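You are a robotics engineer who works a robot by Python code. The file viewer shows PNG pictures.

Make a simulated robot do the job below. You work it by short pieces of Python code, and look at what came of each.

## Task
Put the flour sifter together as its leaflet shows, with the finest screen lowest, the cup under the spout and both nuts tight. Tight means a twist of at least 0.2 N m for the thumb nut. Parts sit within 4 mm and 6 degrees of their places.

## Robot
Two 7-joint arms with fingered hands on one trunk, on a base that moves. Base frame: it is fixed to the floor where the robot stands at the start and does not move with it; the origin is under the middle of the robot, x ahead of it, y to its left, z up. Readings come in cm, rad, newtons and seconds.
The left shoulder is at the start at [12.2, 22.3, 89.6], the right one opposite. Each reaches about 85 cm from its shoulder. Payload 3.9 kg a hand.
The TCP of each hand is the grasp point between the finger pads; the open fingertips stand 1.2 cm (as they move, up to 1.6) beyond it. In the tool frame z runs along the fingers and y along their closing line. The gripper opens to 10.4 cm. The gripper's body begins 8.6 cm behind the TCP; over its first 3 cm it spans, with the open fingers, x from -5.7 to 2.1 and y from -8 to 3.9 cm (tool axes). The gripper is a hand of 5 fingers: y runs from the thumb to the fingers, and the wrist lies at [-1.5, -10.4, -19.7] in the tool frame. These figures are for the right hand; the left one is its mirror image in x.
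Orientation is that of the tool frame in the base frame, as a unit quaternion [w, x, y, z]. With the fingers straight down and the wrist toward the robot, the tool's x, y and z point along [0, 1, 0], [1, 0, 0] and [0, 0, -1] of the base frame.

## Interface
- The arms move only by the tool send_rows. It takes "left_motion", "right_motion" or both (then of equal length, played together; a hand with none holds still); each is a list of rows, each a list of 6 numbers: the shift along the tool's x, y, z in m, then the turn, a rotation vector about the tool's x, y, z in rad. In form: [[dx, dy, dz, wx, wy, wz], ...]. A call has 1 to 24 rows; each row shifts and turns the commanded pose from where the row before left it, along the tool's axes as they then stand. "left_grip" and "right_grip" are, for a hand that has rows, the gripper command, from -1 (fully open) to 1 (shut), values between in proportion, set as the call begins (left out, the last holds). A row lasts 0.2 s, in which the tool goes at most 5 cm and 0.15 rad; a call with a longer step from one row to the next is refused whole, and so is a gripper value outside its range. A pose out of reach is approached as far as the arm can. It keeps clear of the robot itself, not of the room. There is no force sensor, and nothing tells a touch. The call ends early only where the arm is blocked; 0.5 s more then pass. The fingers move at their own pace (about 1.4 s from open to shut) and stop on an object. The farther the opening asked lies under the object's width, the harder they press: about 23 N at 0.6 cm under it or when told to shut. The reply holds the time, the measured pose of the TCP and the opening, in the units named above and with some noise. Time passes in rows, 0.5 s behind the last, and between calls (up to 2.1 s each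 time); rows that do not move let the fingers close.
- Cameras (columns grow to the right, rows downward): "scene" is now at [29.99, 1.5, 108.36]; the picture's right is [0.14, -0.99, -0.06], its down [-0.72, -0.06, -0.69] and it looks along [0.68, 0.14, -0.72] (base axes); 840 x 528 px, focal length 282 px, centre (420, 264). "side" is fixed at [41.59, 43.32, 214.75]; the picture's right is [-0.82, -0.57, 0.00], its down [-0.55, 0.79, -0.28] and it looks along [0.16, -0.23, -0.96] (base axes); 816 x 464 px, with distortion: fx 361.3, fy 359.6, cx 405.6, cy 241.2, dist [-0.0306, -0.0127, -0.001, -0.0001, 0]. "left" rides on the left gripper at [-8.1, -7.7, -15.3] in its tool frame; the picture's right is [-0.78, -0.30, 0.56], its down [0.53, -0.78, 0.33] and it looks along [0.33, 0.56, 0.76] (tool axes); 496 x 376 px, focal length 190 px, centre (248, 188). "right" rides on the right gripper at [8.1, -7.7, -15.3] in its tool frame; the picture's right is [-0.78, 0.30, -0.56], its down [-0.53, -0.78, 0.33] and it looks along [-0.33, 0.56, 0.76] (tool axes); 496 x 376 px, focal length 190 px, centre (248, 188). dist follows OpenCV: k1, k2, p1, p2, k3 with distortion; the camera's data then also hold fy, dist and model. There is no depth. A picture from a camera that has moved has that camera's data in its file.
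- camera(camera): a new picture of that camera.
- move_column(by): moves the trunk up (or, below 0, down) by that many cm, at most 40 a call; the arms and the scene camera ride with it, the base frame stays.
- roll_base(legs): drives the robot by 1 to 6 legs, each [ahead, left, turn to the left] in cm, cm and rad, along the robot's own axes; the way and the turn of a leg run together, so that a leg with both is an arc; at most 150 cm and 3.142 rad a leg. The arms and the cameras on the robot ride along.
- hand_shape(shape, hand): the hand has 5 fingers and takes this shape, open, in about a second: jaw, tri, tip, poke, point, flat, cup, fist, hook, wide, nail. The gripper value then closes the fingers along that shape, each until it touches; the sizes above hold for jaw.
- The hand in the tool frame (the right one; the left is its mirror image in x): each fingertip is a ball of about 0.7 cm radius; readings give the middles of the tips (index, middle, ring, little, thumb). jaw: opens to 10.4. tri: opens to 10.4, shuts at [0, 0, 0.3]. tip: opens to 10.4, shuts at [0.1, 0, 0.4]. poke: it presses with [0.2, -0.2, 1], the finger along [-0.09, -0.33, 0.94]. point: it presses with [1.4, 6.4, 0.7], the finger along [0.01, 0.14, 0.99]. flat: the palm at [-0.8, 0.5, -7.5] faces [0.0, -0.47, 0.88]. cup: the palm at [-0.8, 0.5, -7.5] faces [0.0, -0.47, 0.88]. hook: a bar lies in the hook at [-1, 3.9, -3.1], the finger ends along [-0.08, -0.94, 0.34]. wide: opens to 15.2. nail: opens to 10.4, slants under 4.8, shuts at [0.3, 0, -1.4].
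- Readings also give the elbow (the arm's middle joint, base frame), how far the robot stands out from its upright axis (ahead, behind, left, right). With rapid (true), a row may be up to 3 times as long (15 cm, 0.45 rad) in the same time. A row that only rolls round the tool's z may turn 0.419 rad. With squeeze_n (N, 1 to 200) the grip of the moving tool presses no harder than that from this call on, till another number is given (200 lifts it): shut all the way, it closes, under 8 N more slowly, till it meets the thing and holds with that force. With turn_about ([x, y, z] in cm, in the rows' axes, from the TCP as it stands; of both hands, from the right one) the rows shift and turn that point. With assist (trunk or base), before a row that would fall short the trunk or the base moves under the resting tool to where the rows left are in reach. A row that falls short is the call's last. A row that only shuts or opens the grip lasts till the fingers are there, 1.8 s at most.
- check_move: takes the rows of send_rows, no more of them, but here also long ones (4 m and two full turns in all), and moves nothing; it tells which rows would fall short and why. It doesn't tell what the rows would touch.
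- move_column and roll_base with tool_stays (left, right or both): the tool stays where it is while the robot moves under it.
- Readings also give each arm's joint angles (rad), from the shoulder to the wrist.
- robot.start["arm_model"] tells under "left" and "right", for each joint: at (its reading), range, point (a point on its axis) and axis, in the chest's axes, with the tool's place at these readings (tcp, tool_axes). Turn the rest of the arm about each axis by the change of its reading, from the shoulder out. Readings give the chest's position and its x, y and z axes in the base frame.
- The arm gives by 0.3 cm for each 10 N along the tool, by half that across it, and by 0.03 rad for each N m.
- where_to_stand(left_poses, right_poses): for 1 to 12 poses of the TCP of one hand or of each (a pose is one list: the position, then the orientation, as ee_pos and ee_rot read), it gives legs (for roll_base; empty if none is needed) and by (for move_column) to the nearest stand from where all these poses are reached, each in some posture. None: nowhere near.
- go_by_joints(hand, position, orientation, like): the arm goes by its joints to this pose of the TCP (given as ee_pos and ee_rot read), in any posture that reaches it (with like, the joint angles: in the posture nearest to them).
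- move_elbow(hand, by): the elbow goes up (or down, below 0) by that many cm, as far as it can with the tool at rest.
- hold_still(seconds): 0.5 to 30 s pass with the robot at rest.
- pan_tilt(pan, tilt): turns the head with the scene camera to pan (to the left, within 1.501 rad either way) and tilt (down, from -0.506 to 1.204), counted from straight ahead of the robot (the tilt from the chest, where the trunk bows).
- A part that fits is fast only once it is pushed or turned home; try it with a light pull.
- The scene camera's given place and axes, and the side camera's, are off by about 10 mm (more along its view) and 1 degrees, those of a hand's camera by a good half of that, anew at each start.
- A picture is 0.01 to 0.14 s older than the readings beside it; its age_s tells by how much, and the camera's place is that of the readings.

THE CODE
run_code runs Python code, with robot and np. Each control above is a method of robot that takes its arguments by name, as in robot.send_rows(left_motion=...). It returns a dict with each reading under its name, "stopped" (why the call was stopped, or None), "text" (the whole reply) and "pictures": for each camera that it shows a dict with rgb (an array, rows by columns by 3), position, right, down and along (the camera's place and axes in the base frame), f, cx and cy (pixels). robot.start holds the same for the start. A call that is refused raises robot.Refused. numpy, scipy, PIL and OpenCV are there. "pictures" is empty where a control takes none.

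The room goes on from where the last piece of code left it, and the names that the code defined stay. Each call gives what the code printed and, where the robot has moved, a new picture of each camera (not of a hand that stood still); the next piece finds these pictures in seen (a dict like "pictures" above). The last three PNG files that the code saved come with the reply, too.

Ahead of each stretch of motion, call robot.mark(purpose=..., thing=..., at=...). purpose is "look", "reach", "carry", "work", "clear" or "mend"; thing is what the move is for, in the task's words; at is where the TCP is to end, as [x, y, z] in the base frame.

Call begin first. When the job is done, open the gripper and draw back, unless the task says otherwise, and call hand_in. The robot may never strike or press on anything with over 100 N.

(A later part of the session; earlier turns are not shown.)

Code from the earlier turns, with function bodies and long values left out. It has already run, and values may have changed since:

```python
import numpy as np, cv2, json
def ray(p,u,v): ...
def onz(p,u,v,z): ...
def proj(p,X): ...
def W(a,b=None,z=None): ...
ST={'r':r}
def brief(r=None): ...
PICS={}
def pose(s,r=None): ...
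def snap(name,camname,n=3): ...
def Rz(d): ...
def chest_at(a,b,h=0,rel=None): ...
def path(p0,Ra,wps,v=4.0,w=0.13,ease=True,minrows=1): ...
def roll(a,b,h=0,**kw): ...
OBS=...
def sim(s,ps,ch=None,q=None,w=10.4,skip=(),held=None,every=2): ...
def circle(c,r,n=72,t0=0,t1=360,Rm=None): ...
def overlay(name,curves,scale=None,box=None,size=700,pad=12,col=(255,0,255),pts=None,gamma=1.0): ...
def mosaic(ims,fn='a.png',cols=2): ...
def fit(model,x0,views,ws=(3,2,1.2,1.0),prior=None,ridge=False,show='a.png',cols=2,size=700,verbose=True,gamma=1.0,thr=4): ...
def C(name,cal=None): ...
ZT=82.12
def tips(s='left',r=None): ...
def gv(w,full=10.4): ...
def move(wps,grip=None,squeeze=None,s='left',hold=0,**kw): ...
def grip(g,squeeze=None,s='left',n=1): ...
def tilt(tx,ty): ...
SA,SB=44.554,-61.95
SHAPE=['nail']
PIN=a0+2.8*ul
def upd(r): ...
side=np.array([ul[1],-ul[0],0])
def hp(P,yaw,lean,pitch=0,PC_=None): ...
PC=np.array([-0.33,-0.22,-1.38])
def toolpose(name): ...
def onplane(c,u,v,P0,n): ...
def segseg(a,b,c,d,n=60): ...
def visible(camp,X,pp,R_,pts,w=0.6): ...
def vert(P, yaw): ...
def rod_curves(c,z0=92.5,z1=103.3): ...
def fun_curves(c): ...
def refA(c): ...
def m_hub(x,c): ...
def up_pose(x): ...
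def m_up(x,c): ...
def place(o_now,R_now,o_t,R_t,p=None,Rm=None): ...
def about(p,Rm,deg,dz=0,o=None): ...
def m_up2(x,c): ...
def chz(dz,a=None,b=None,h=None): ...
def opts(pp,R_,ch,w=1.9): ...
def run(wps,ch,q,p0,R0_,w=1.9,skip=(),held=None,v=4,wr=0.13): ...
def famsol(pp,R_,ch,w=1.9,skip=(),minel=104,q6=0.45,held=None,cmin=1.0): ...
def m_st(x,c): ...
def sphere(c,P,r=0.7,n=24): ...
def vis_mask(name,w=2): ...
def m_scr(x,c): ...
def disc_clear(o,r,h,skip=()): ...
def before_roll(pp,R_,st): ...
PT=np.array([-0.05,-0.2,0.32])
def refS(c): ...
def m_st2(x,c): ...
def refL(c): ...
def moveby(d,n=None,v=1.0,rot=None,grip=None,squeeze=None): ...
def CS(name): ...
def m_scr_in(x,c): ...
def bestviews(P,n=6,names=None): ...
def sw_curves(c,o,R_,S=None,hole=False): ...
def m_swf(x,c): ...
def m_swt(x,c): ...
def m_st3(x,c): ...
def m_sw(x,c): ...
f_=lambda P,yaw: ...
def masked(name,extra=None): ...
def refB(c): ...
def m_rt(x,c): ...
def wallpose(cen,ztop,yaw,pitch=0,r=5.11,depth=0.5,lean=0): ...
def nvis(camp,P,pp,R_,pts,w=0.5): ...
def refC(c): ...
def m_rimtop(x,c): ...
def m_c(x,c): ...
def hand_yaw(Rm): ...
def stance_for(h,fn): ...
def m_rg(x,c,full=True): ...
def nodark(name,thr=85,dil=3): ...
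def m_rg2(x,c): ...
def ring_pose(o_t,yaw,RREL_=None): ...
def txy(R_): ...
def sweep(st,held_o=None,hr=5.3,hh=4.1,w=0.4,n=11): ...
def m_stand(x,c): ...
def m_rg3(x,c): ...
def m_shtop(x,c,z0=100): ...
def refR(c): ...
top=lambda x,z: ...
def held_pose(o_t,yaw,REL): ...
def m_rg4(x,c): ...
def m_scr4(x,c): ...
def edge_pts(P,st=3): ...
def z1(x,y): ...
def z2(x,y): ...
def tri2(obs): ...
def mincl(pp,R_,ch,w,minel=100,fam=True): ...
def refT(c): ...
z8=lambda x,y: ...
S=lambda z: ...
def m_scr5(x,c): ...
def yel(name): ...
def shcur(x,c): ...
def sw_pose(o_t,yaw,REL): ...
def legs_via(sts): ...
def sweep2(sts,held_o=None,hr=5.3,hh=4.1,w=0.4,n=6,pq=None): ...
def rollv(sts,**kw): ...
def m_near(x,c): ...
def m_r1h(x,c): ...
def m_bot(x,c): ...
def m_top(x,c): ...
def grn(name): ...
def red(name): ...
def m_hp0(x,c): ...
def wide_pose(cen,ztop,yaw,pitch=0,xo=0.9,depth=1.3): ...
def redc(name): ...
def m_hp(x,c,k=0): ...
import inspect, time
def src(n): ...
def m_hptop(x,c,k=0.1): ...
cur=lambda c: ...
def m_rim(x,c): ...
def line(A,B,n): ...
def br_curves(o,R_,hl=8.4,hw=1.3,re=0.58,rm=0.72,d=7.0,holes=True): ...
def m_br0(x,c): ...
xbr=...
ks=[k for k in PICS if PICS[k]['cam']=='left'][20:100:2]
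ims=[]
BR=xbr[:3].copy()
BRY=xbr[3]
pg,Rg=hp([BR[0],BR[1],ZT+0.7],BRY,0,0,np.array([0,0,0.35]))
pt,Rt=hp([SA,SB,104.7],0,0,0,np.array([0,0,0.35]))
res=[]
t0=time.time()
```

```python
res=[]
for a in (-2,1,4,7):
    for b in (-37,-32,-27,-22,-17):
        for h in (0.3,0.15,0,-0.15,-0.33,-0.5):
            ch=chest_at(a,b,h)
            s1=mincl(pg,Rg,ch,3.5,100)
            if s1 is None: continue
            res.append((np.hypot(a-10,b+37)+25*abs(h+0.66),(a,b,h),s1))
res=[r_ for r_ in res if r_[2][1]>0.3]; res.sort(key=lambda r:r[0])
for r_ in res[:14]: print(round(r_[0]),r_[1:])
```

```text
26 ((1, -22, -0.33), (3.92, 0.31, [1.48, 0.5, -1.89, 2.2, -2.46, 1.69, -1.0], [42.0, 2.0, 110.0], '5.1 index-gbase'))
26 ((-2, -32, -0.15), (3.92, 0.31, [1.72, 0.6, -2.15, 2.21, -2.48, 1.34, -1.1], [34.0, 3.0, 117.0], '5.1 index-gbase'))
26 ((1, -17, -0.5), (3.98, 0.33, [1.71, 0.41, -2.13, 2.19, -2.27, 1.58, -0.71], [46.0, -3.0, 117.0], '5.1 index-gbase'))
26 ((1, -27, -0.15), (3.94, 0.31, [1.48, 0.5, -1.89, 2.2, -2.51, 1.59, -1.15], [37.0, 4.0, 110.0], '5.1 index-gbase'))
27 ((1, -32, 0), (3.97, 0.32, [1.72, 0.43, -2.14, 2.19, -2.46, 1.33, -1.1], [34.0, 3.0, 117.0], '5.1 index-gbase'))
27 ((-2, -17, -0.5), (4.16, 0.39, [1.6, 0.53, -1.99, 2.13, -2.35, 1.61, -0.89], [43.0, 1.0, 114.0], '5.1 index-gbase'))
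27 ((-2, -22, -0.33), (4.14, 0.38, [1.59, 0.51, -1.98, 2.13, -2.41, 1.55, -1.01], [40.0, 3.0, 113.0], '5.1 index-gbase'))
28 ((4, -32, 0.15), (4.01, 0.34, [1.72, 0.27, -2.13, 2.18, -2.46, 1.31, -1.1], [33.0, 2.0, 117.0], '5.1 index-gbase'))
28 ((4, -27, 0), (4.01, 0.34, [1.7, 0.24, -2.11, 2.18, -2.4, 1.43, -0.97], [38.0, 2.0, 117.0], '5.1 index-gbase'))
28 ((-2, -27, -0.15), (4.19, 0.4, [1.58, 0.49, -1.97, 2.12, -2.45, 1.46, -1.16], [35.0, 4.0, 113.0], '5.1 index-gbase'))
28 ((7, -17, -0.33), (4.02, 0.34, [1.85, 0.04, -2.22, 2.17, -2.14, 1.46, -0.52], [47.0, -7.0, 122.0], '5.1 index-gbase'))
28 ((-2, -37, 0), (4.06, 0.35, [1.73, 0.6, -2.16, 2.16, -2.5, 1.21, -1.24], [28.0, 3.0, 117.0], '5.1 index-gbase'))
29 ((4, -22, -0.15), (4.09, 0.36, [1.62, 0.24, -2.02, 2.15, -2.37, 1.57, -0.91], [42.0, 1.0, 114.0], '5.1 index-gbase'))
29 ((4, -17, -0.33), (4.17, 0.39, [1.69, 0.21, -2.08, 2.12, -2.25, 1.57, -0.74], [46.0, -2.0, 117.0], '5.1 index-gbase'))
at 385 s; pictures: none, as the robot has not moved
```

```python
p,Rm=pose('left')
robot.mark(purpose='clear',thing='hopper',at=W(*(p+[0,0,8.5])).tolist())
r=grip(gv(14.0,15.2))
r=move([(p+[0,0,8.5],Rm)],v=2.5); brief(r)
snap('l142','left'); snap('s142','scene')
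xx=fit(m_rim,[44.5,-61.8,103.8,0,0,5.8,0.33],[CS('s142'),C('l142')],prior=[1,1,1,2,2,0.1,0.05],size=900)
```

```text
width 14.02 [[-0.76, 7.72, -0.93], [1.11, 7.68, -0.7], [2.74, 7.85, -1.27], [4.27, 7.13, -2.97], [-0.01, -7.81, -1.03]]
t 387.7 robot a,b [  9.79  -36.767] h -0.344 trunk [-27.0, 12.2] out [51.9, 38.4, 33.9, 40.4] head [-0.002, 0.749]
  left T [ 44.904 -63.07  111.54 ] w 14.06 wide q [2.257, 0.241, -1.747, 1.847, -1.628, 1.649, -1.059] elbowT [ 50.029 -32.189 133.93 ]
  right T [-11.325 -57.42   34.5  ] w 10.37 jaw q [-0.234, 0.367, -0.625, 0.74, 0.435, -0.476, 0.555] elbowT [-14.103 -59.784  85.12 ]
fit [ 44.56  -61.794 103.976   0.051   0.183   5.763   0.304] +- [0.011 0.007 0.016 0.131 0.179 0.01  0.017] res ['0.10/98', '0.10/81']
at 388 s; pictures: scene, left, side, a.png
```

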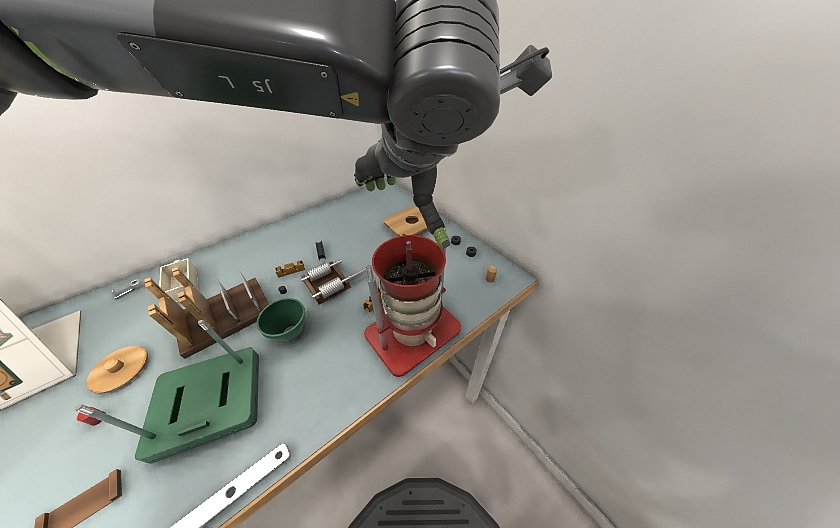

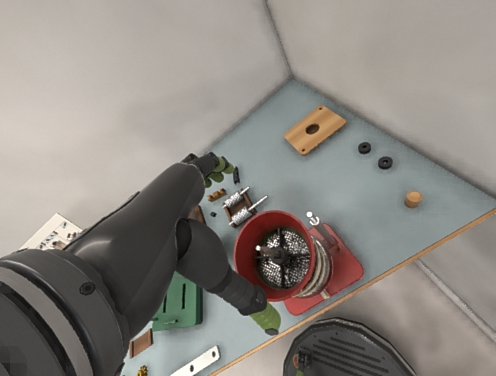

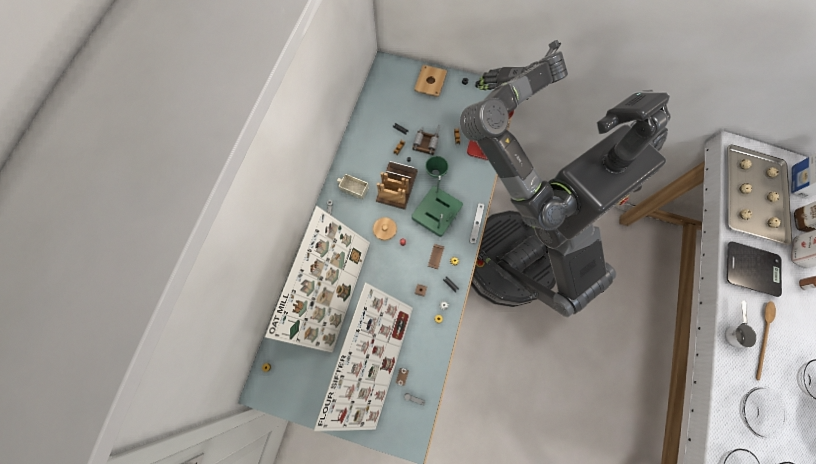

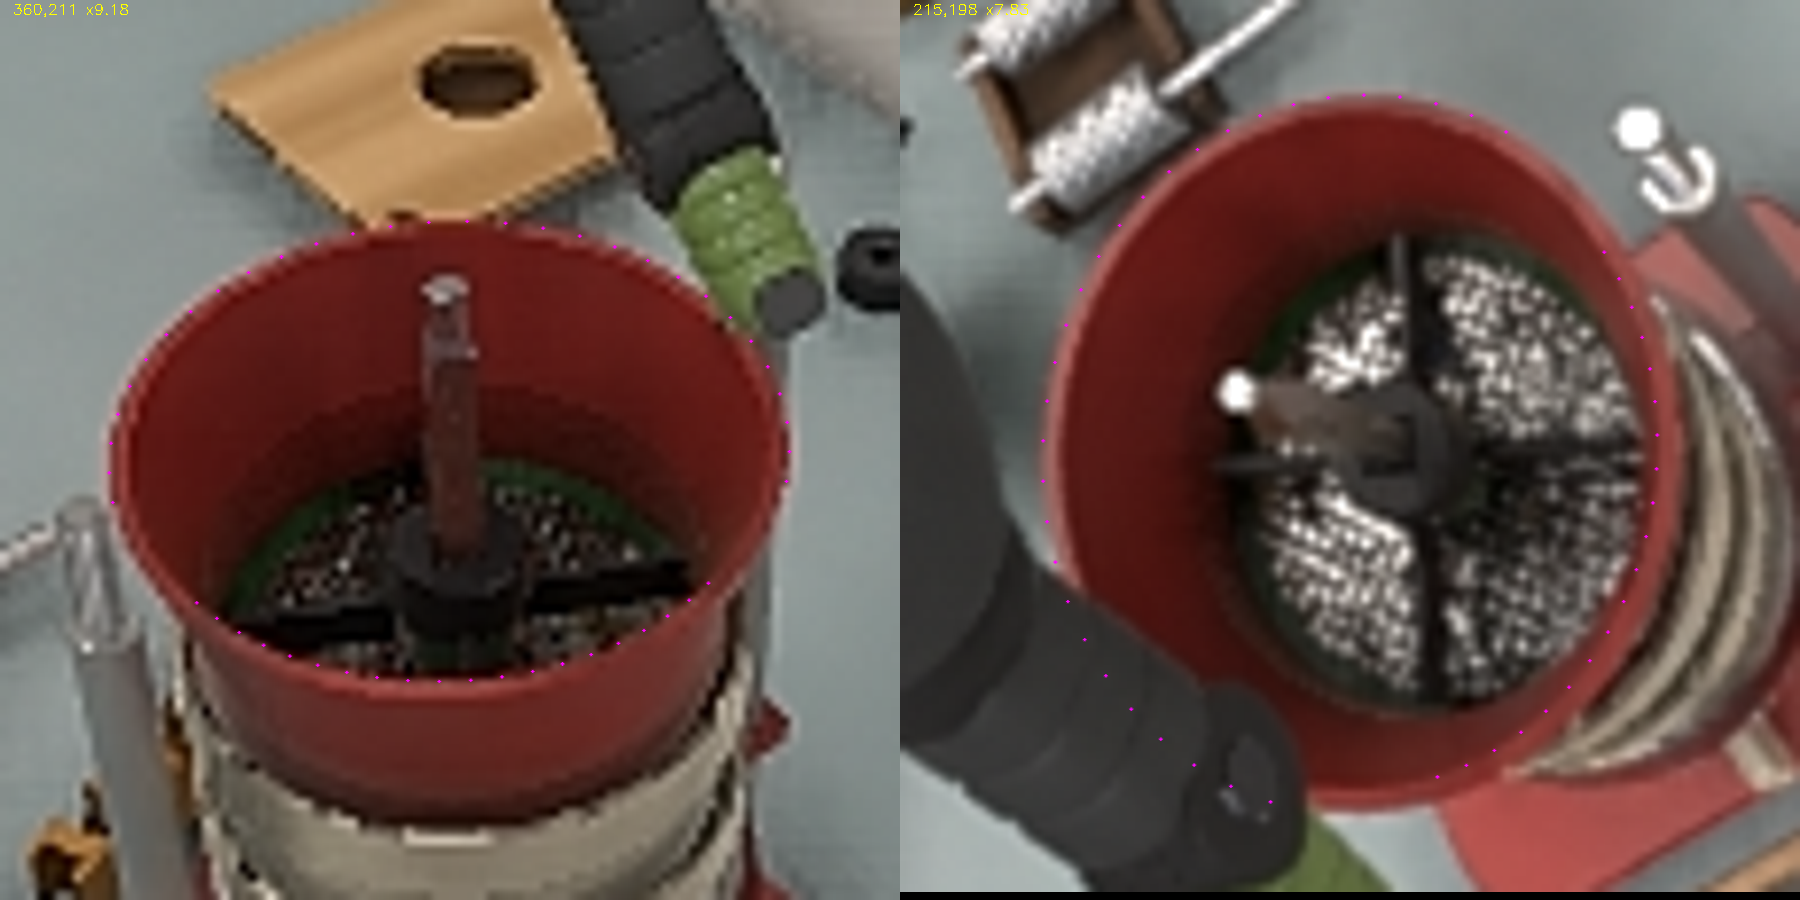

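```python
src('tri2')
cs=CS('s142'); cl=C('l142')
peg=tri2([(cs,360+445/9.18,211+290/9.18),(cl,215+(1238-900)/7.83,198+390/7.83)]) if False else None
def tr(obs):
    A=np.zeros((3,3)); b=np.zeros(3)
    for c,u,v in obs:
        d=ray(c,u,v); d=d[1] if isinstance(d,tuple) else d; d=d/np.linalg.norm(d); M=np.eye(3)-np.outer(d,d); A+=M; b+=M@c['position']
    return np.linalg.solve(A,b)
print('peg',tr([(cs,360+445/9.18,211+290/9.18),(cl,215+338/7.83,198+390/7.83)]), onz(cs,360+445/9.18,211+290/9.18,107.28), onz(cl,215+338/7.83,198+390/7.83,107.28))
print('rodR',onz(cl,215+739/7.83,198+127/7.83,106.63),'rodL',onz(cs,360+83/9.18,211+513/9.18,106.63))
print('shoulderR', proj(cl,np.array([[44.54,-68.96,z] for z in (103.8,104.0,104.2,104.4)])), (215+778/7.83,198+177/7.83))
STK=(0,-24,-0.2)
sweep2([STK],w=10.4)
```

```text
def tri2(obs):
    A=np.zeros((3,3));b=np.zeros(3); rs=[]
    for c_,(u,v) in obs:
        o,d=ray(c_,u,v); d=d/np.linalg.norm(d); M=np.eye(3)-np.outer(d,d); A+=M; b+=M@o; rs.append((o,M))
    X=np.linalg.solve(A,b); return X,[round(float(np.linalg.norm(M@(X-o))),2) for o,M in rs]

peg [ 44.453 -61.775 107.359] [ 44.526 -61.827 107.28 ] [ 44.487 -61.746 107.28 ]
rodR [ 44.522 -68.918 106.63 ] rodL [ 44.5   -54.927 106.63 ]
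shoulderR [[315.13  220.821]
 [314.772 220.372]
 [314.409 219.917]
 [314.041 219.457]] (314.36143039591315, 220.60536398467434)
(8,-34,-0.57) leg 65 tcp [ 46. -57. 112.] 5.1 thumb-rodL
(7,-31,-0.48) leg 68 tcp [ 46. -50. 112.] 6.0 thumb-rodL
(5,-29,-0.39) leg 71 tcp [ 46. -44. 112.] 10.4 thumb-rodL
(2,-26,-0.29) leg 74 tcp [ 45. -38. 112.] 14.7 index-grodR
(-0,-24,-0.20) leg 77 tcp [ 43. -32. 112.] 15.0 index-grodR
at 388 s; pictures: none, as the robot has not moved
```

```python
PEG=np.array([44.48,-61.78,107.32])
robot.mark(purpose='reach',thing='bridge',at=W(*pg).tolist())
r=roll(*STK); 
r=upd(robot.hand_shape(shape='tri',hand='left')); SHAPE[0]='tip'; brief(r); print(r['left_fingertips'])
p,Rm=pose('left')
wps=[(pg+[0,0,12],Rg),(pg+[0,0,3.0],Rg)]
sim('left',path(p,Rm,wps,v=4),w=6)
```

```text
t 390.8 robot a,b [  0.144 -23.622] h 0.121 trunk [-27.1, 12.1] out [50.7, 38.4, 33.9, 40.4] head [-0.002, 0.749]
  left T [ 43.461 -31.881 111.49 ] w 10.39 tri q [2.257, 0.243, -1.747, 1.847, -1.63, 1.648, -1.061] elbowT [ 34.072  -2.34  134.02 ]
  right T [ -9.549 -52.014  34.53 ] w 10.37 jaw q [-0.234, 0.367, -0.625, 0.74, 0.435, -0.476, 0.555] elbowT [-11.004 -55.377  85.11 ]
[[-0.77, 5.87, 0.26], [0.88, 6.0, 0.39], [2.52, -0.62, -5.11], [3.68, -0.89, -5.67], [0.03, -6.0, 0.2]]
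0 [ 43. -31. 110.] [ 2.24  0.28 -1.77  1.92 -1.66  1.62 -1.06]  el [ 34.  -1. 133.] 15.2 index-grodR
2 [ 41. -27. 103.] [ 2.16  0.39 -1.86  2.15 -1.8   1.54 -1.04]  el [ 35.   2. 131.] 11.9 index-grodL
4 [ 40. -25.  96.] [ 2.04  0.41 -1.98  2.24 -2.    1.45 -1.04]  el [ 37.   3. 127.] 10.4 index-gbase
6 [ 40. -25.  88.] [ 1.88  0.36 -2.11  2.2  -2.22  1.41 -0.93]  el [ 39.   1. 122.] 4.8 index-gbase
7 [ 40. -25.  86.] [ 1.84  0.35 -2.14  2.19 -2.27  1.4  -0.91]  el [ 39.   1. 121.] 4.3 index-gbase
at 391 s; pictures: scene, right, left, side
```

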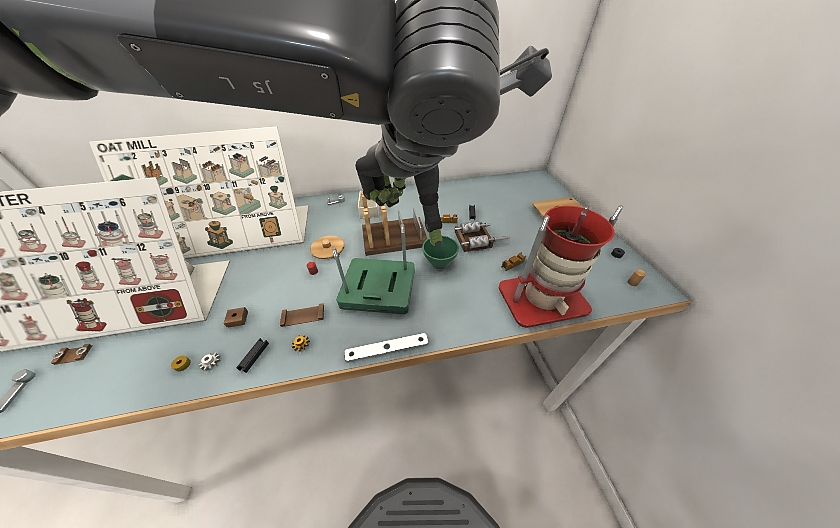

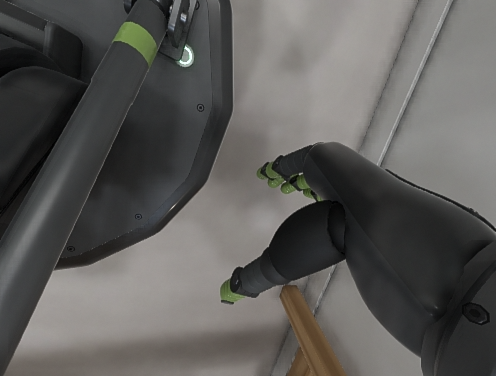

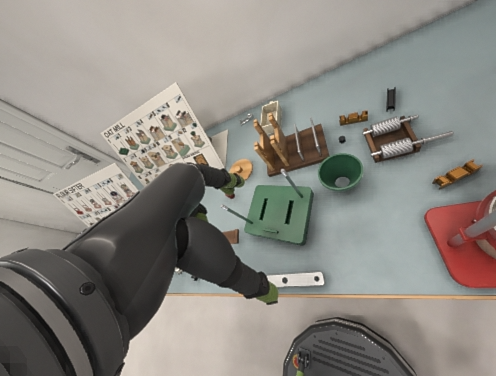

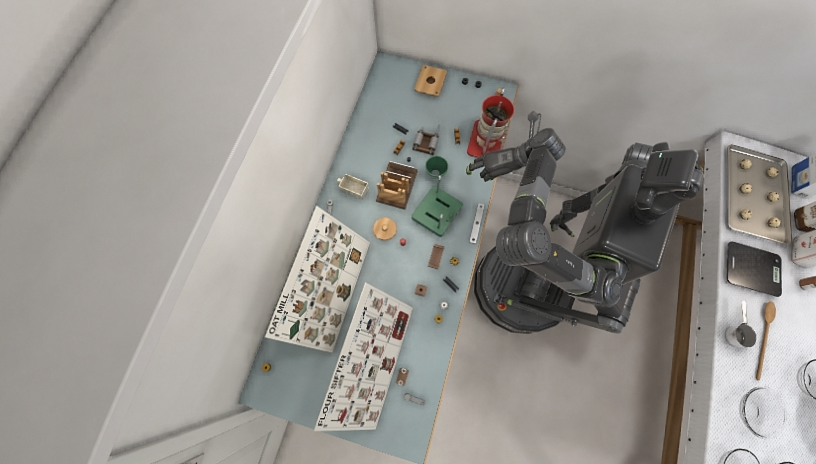

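```python
snap('s143','scene'); snap('l143','left')
p,Rm=pose('left')
wps=[(pg+[0,0,12],Rg),(pg+[0,0,1.6],Rg)]
r=move(wps,v=4,grip=gv(4.0)); brief(r); print(r['left_fingertips']); print(tips())
snap('l144','left'); snap('s144','scene')
cur=lambda c:[k[::2] for k in br_curves(BR,Rz(BRY),8.33,1.245,0.534,0.657)]+[tips()[[0,1,4]]]
cl=C('l144'); cs=CS('s144')
mosaic([overlay(cl,cur(cl),size=900),overlay(cs,cur(cs),size=900)],'a.png',2)
```

```text
t 393.1 robot a,b [  0.144 -23.622] h 0.121 trunk [-27.1, 12.1] out [45.3, 38.6, 38.7, 40.6] head [-0.002, 0.749]
  left T [ 39.819 -25.306  84.68 ] w 3.93 tri q [1.806, 0.339, -2.15, 2.183, -2.306, 1.417, -0.89] elbowT [ 39.61    0.308 119.74 ]
  right T [ -9.536 -52.008  34.54 ] w 10.37 jaw q [-0.243, 0.375, -0.621, 0.768, 0.424, -0.489, 0.567] elbowT [-11.093 -55.326  85.19 ]
[[-0.9, 2.75, 0.39], [0.87, 2.69, 0.39], [2.53, -0.64, -5.49], [3.7, -0.76, -6.18], [0.0, -2.83, 0.37]]
[[ 42.584 -26.163  84.293]
 [ 42.496 -24.394  84.295]
 [ 39.131 -22.793  90.172]
 [ 38.992 -21.626  90.863]
 [ 36.99  -25.35   84.305]]
at 393 s; pictures: scene, left, side, a.png
```

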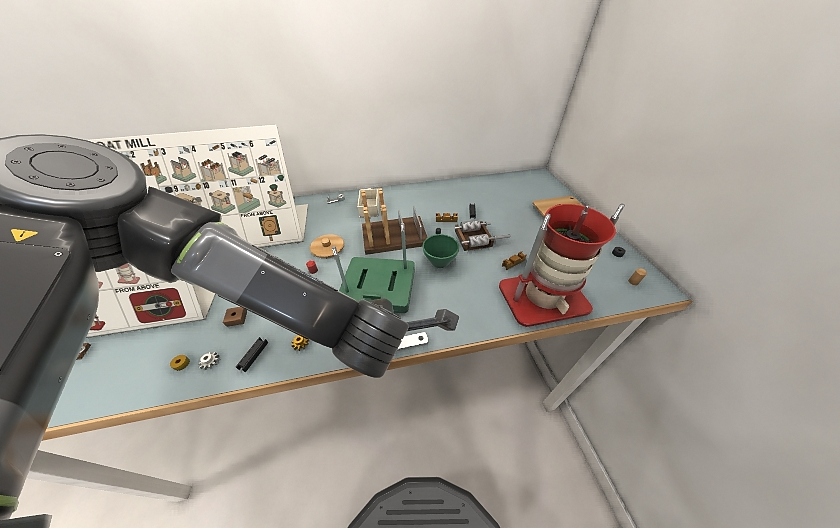

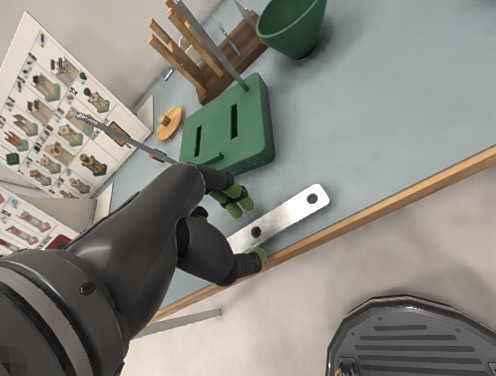

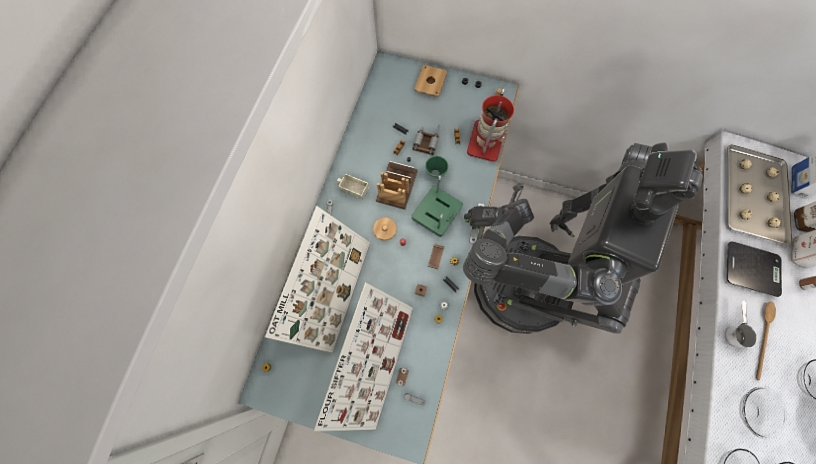

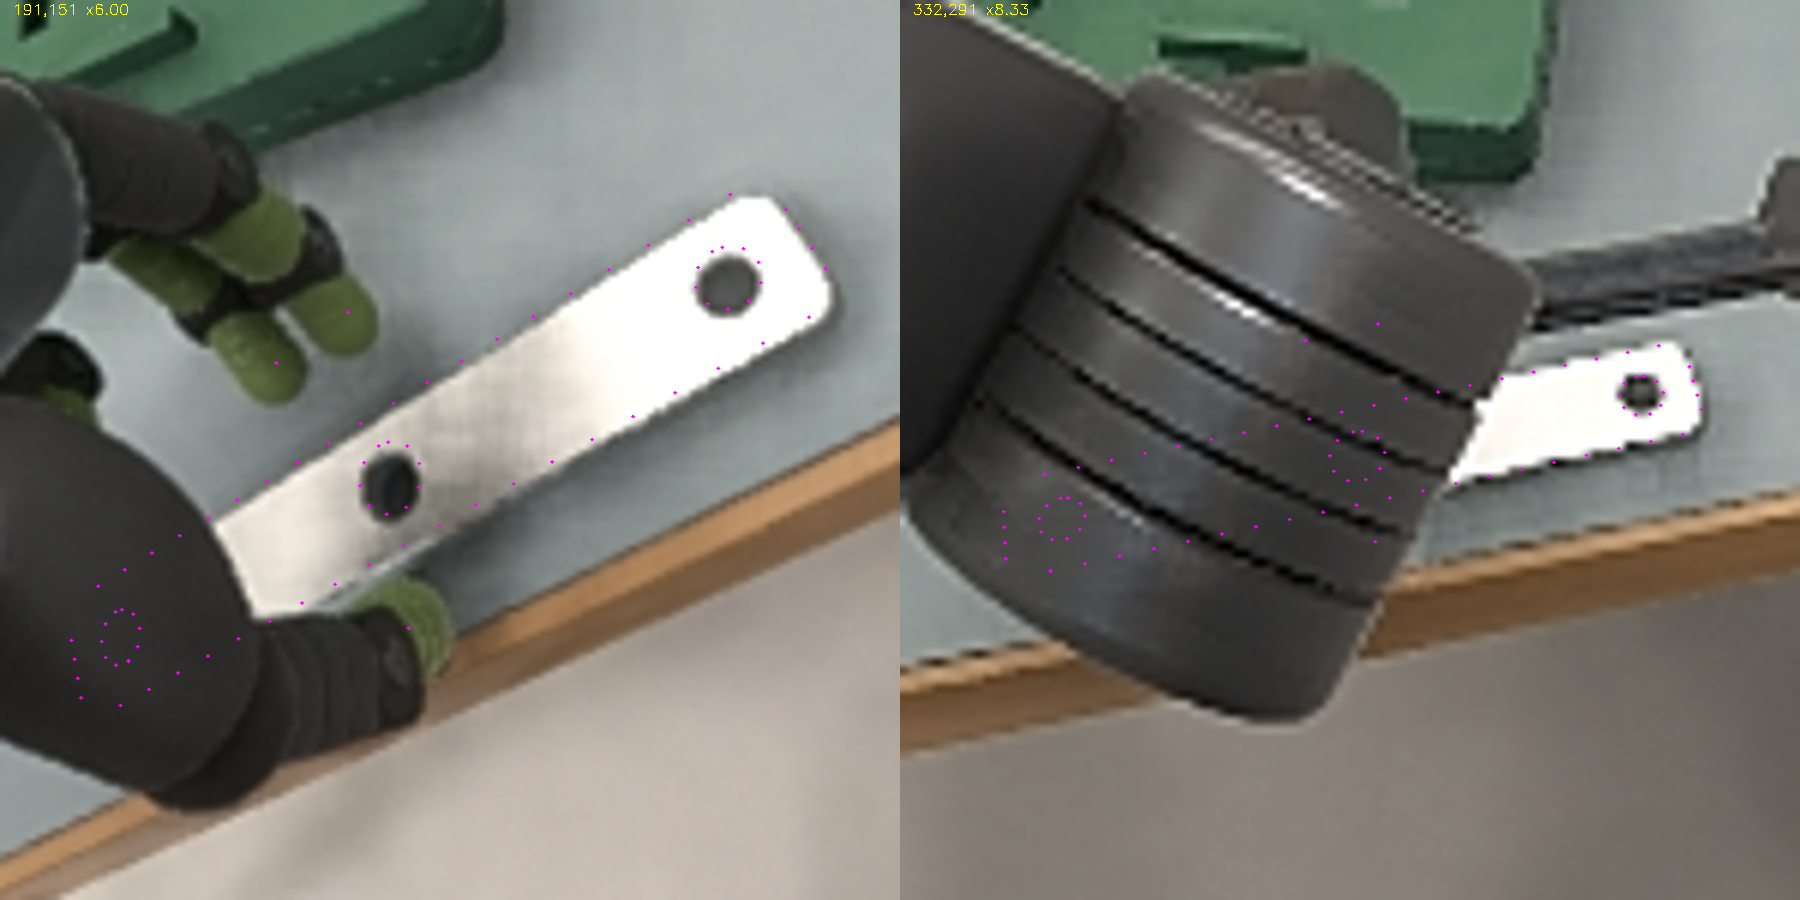

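```python
def m_brv(x,c):
    o=x[:3]; R_=tilt(x[4],x[5])@Rz(x[3]); X,Y=R_[:,0],R_[:,1]; hl,hw=8.33,1.245
    return [line(o+hw*X-(hl-.6)*Y,o+hw*X+3*Y,40),line(o-hw*X-(hl-.6)*Y,o-hw*X-1.5*Y,30),line(o-hl*Y-.7*X,o-hl*Y+.7*X,8),circle(o-7*Y,0.534,24,Rm=R_),circle(o,0.657,24,Rm=R_)]
xv=fit(m_brv,[*BR,BRY,0,0],['l144'],prior=[1,1,1,3,.3,.3],size=900)
p,Rm=pose('left'); print(p,hand_yaw(Rm),txy(Rm@Rg.T), xv[:3]-p)
```

```text
fit [ 39.829 -25.106  82.858   1.188   0.065   0.241] +- [0.016 0.009 0.033 0.14  0.271 0.268] res ['0.13/126']
[ 39.819 -25.306  84.68 ] 0.8921155951750666 [np.float64(0.0677221761321761), np.float64(-0.09236097793946117)] [ 0.009  0.201 -1.822]
at 393 s; pictures: a.png
```

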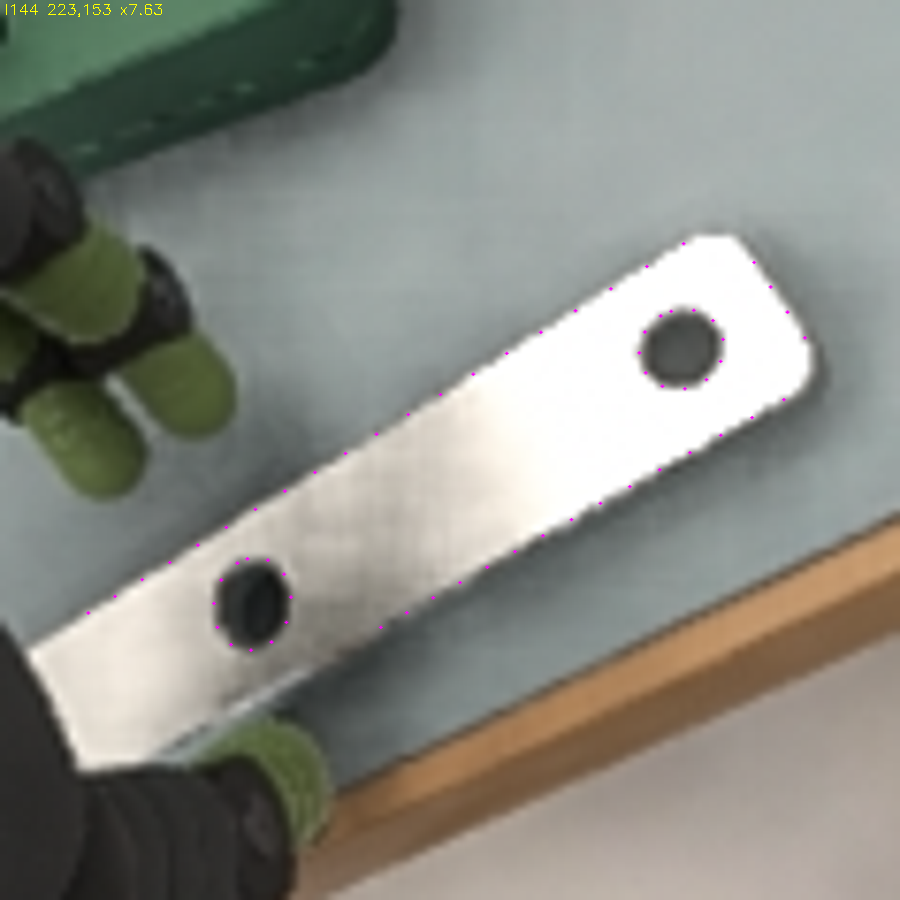

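```python
p,Rm=pose('left')
r=move([(p+[0.08,0.18,-1.5],Rz(0.2)@Rm)],v=0.6,grip=gv(3.4)); print(tips()[[0,1,4]])
r=grip(1,squeeze=8,n=1); r=grip(1,n=2) ; brief(r); print(tips()[[0,1,4]])
snap('l145','left')
xv=fit(m_brv,[*BR,BRY,0,0],['l145'],prior=[1,1,1,3,10,3],size=900)
p,Rm=pose('left'); print(p,hand_yaw(Rm),txy(Rm@Rg.T), xv[:3]-p)
```

```text
[[ 42.496 -25.776  82.729]
 [ 42.467 -23.976  82.724]
 [ 37.514 -25.032  82.839]]
width 2.36 [[-0.9, 1.64, 0.32], [0.89, 1.73, 0.33], [2.52, -0.69, -5.87], [3.61, -0.71, -6.51], [0.06, -1.88, 0.32]]
width 2.35 [[-0.9, 1.64, 0.32], [0.89, 1.73, 0.33], [2.53, -0.56, -6.41], [3.54, -0.7, -6.88], [0.06, -1.88, 0.32]]
t 396.6 robot a,b [  0.144 -23.622] h 0.121 trunk [-27.1, 12.1] out [44.7, 38.4, 38.1, 40.3] head [-0.002, 0.749]
  left T [ 39.917 -24.949  83.09 ] w 2.35 tri q [1.778, 0.319, -2.189, 2.159, -2.342, 1.401, -0.857] elbowT [ 39.579  -0.198 119.11 ]
  right T [ -9.546 -52.005  34.53 ] w 10.37 jaw q [-0.232, 0.365, -0.625, 0.737, 0.436, -0.475, 0.553] elbowT [-10.97  -55.177  85.45 ]
[[ 41.579 -25.808  82.768]
 [ 41.625 -24.016  82.763]
 [ 38.036 -24.934  82.769]]
fit [ 39.754 -25.135  83.026   1.107  -0.131   1.878] +- [0.015 0.011 0.03  0.34  0.67  0.594] res ['0.09/126']
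[ 39.917 -24.949  83.09 ] 1.3986421931923851 [np.float64(0.1602983102547626), np.float64(-0.023947171241573837)] [-0.164 -0.186 -0.064]
at 397 s; pictures: scene, left, side, a.png
```

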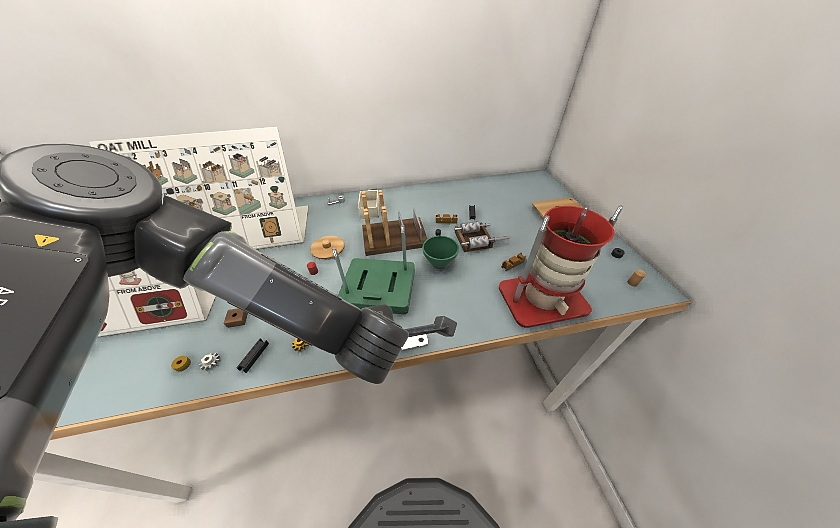

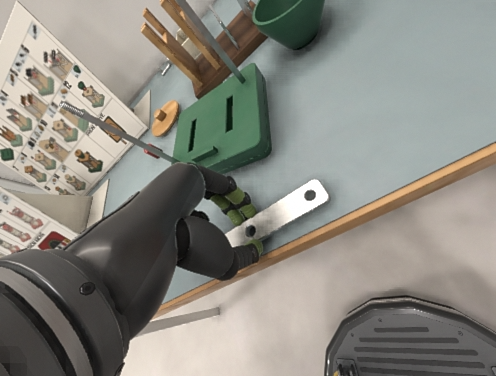

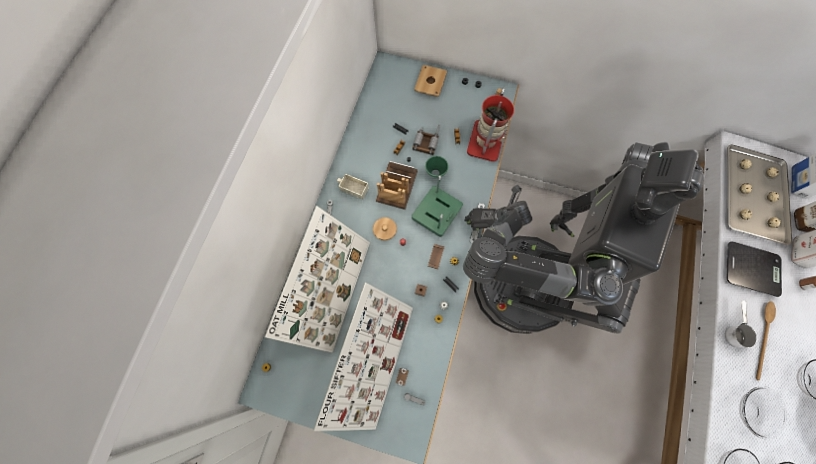

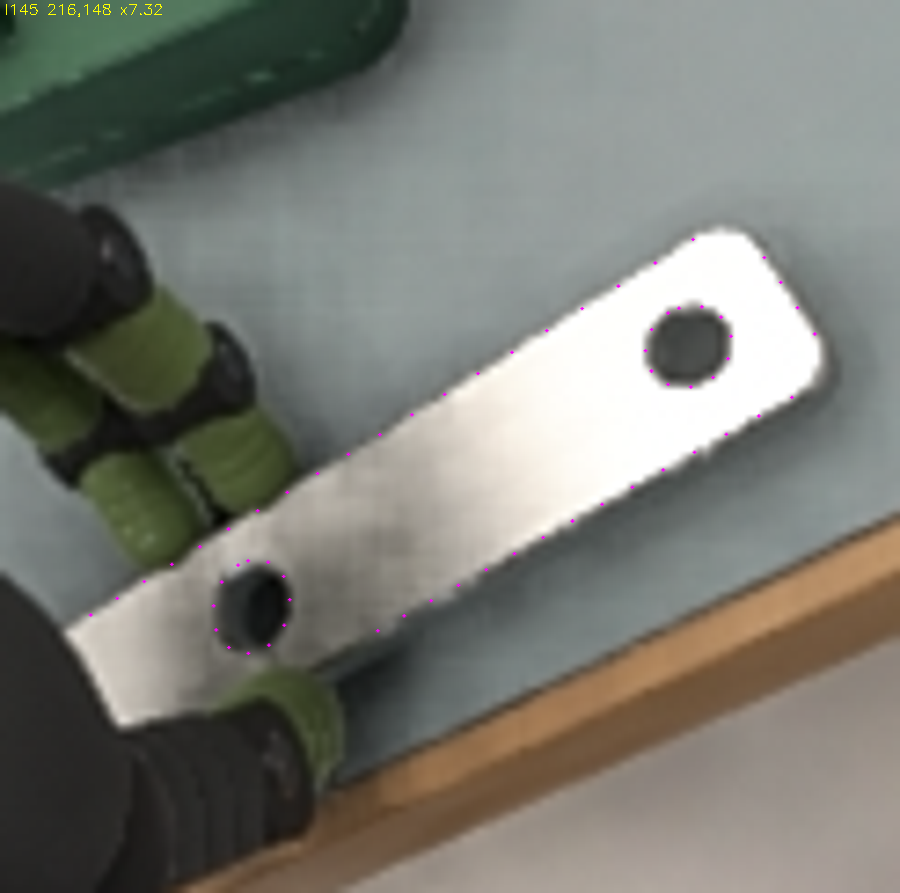

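```python
robot.mark(purpose='carry',thing='bridge',at=W(SA,SB,104.6).tolist())
p,Rm=pose('left')
r=move([(p+[0.5,0,2.4],Rm)],v=0.8); brief(r); print(r['left_fingertips'])
snap('l146','left'); snap('s146','scene')
p,Rm=pose('left')
xv=fit(m_brv,[*(p+[-0.16,-0.18,-0.06]),BRY,0,0],['l146'],prior=[1,1,1,3,10,10],size=900)
print(p,hand_yaw(Rm),txy(Rm@Rg.T), xv[:3]-p)
```

```text
t 398.1 robot a,b [  0.144 -23.622] h 0.121 trunk [-27.1, 12.1] out [44.5, 38.4, 38.9, 40.3] head [-0.002, 0.749]
  left T [ 40.695 -25.081  85.54 ] w 0.03 tri q [1.831, 0.346, -2.155, 2.176, -2.283, 1.398, -0.899] elbowT [ 39.518   0.823 120.47 ]
  right T [ -9.536 -52.008  34.54 ] w 10.37 jaw q [-0.232, 0.365, -0.625, 0.737, 0.436, -0.475, 0.553] elbowT [-10.97  -55.177  85.45 ]
[[-0.89, 0.73, 0.46], [0.96, 0.79, 0.4], [2.47, -0.71, -5.62], [3.64, -0.79, -6.2], [0.0, -0.72, 0.3]]
fit [ 40.978 -25.08   84.782   1.594   3.537   5.995] +- [0.034 0.03  0.077 1.393 2.697 1.212] res ['0.25/39']
[ 40.695 -25.081  85.54 ] 1.5582691274418927 [np.float64(0.1602923967690712), np.float64(-0.02371806237078802)] [ 0.283  0.001 -0.758]
at 398 s; pictures: scene, left, side, a.png
```

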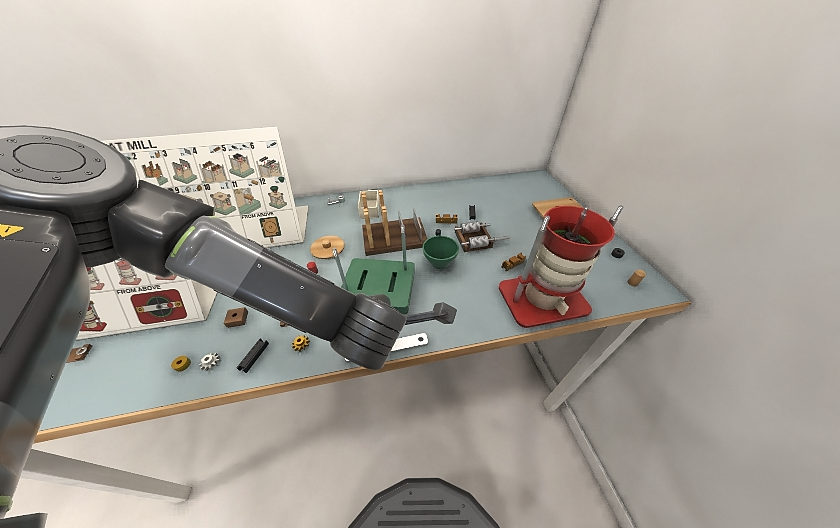

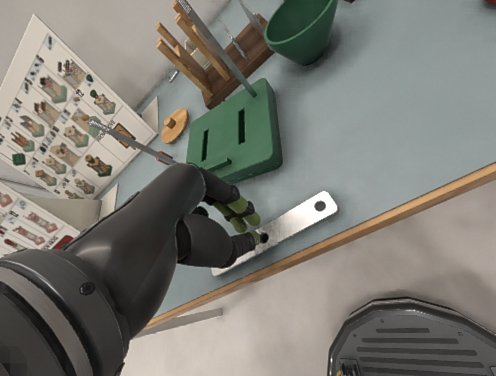

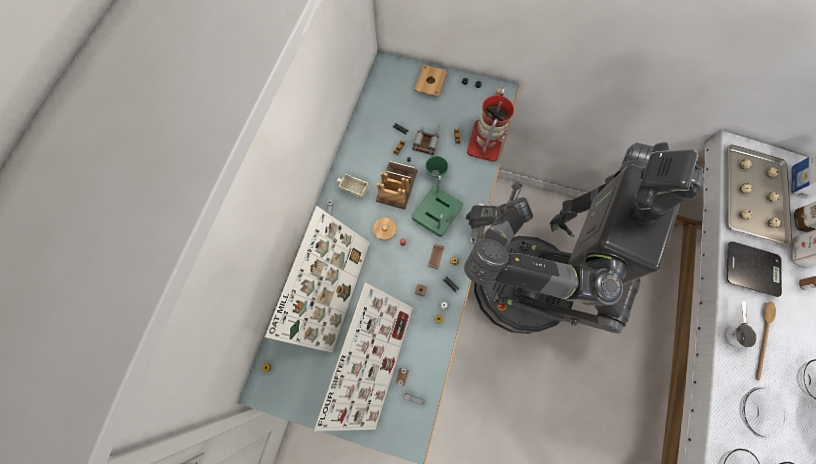

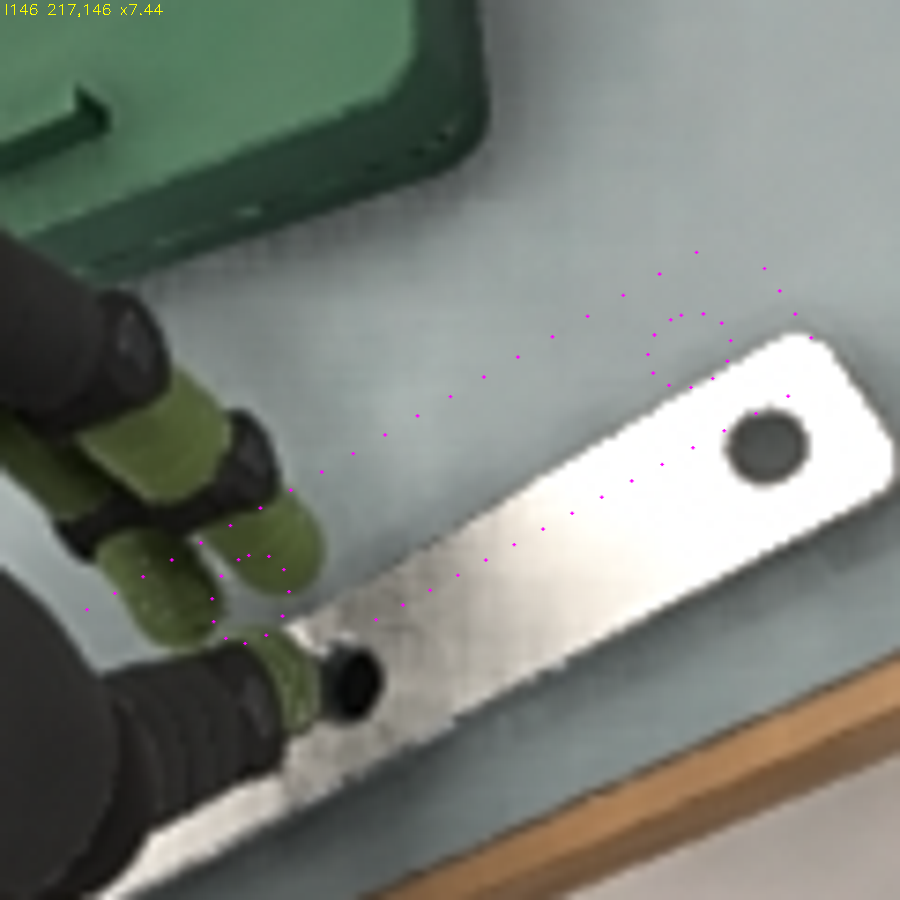

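```python
xv2=fit(m_brv,[39.85,-25.15,82.9,BRY,0,0],['l146'],ws=(6,4,2,1.2,1),prior=[1,1,1,3,.3,.3],show=None)
def m_brs(x,c):
    o=x[:3]; R_=Rz(x[3]); X,Y=R_[:,0],R_[:,1]; hl,hw=8.33,1.245
    return [line(o+hw*X-(hl-.6)*Y,o+hw*X-4*Y,20),line(o-hw*X-(hl-.6)*Y,o-hw*X-4*Y,20),line(o-hl*Y-.7*X,o-hl*Y+.7*X,8),circle(o-7*Y,0.534,24,Rm=R_)]
for nm in ['s143','s144','s145','s146']: fit(m_brs,[*BR,BRY],[CS(nm)],prior=[1,1,0.01,3],show=None)
def side(c,o,yaw):
    R_=Rz(yaw); X,Y=R_[:,0],R_[:,1]
    return [line(o-1.245*X-7.7*Y-[0,0,d],o-1.245*X+7.7*Y-[0,0,d],14) for d in (0,0.4,0.79)]
ims=[overlay(CS('sc0'),side(None,BR,BRY),size=900,box=(500,315,600,385)),overlay(CS('s72'),side(None,BR,BRY),size=900,box=(620,430,720,500)),
     overlay('l144',side(None,np.array([39.829,-25.106,82.858]),1.19),size=900,box=(240,175,340,260)),overlay('l146',side(None,xv2[:3],xv2[3]),size=900,box=(245,180,345,265))]
mosaic(ims,'a.png',2)
```

```text
fit [ 39.966 -25.141  82.8     1.14    0.116   0.259] +- [0.016 0.009 0.035 0.139 0.274 0.274] res ['0.11/119']
fit [ 40.024 -25.189  82.91    0.708] +- [0.059 0.017 0.01  0.548] res ['0.14/72']
fit [ 39.958 -25.183  82.91    1.504] +- [0.059 0.016 0.01  0.533] res ['0.13/72']
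Traceback (most recent call last):
  File "code311", line 6, in <module>
    for nm in ['s143','s144','s145','s146']: fit(m_brs,[*BR,BRY],[CS(nm)],prior=[1,1,0.01,3],show=None)
                                                                  ~~^^^^
  File "code155", line 1, in CS
    def CS(name): return C(name,{'scene':CAL['scene']+np.array([-0.015,-0.025,-0.03,0.0003,0.0001,0])})
                         ~^^^^^^^^^^^^^^^^^^^^^^^^^^^^^^^^^^^^^^^^^^^^^^^^^^^^^^^^^^^^^^^^^^^^^^^^^^^^^
  File "code40", line 6, in C
    p=PICS[name]; cal=cal or {}; d=cal.get(p['cam'],CAL[p['cam']]); R0_=camR(p); Rm=RT.T@R0_@Rot.from_rotvec(d[3:]).as_matrix(); pos=RT.T@(p['position']+R0_@d[:3])
      ~~~~^^^^^^
KeyError: 's145'
at 398 s; pictures: none, as the robot has not moved
```

```python
for nm in ['s146']: fit(m_brs,[*BR,BRY],[CS(nm)],prior=[1,1,0.01,3],show=None)
def side(c,o,yaw):
    R_=Rz(yaw); X,Y=R_[:,0],R_[:,1]
    return [line(o-1.245*X-7.7*Y-[0,0,d],o-1.245*X+7.7*Y-[0,0,d],14) for d in (0,0.4,0.79)]
ims=[overlay(CS('sc0'),side(None,BR,BRY),size=900,box=(500,315,600,385)),overlay(CS('s72'),side(None,BR,BRY),size=900,box=(620,430,720,500)),
     overlay('l144',side(None,np.array([39.829,-25.106,82.858]),1.19),size=900,box=(240,175,340,260)),overlay('l146',side(None,xv2[:3],xv2[3]),size=900,box=(245,180,345,265))]
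mosaic(ims,'a.png',2)
```

```text
fit [ 40.009 -25.161  82.91    1.246] +- [0.059 0.017 0.01  0.546] res ['0.14/72']
at 398 s; pictures: a.png
```

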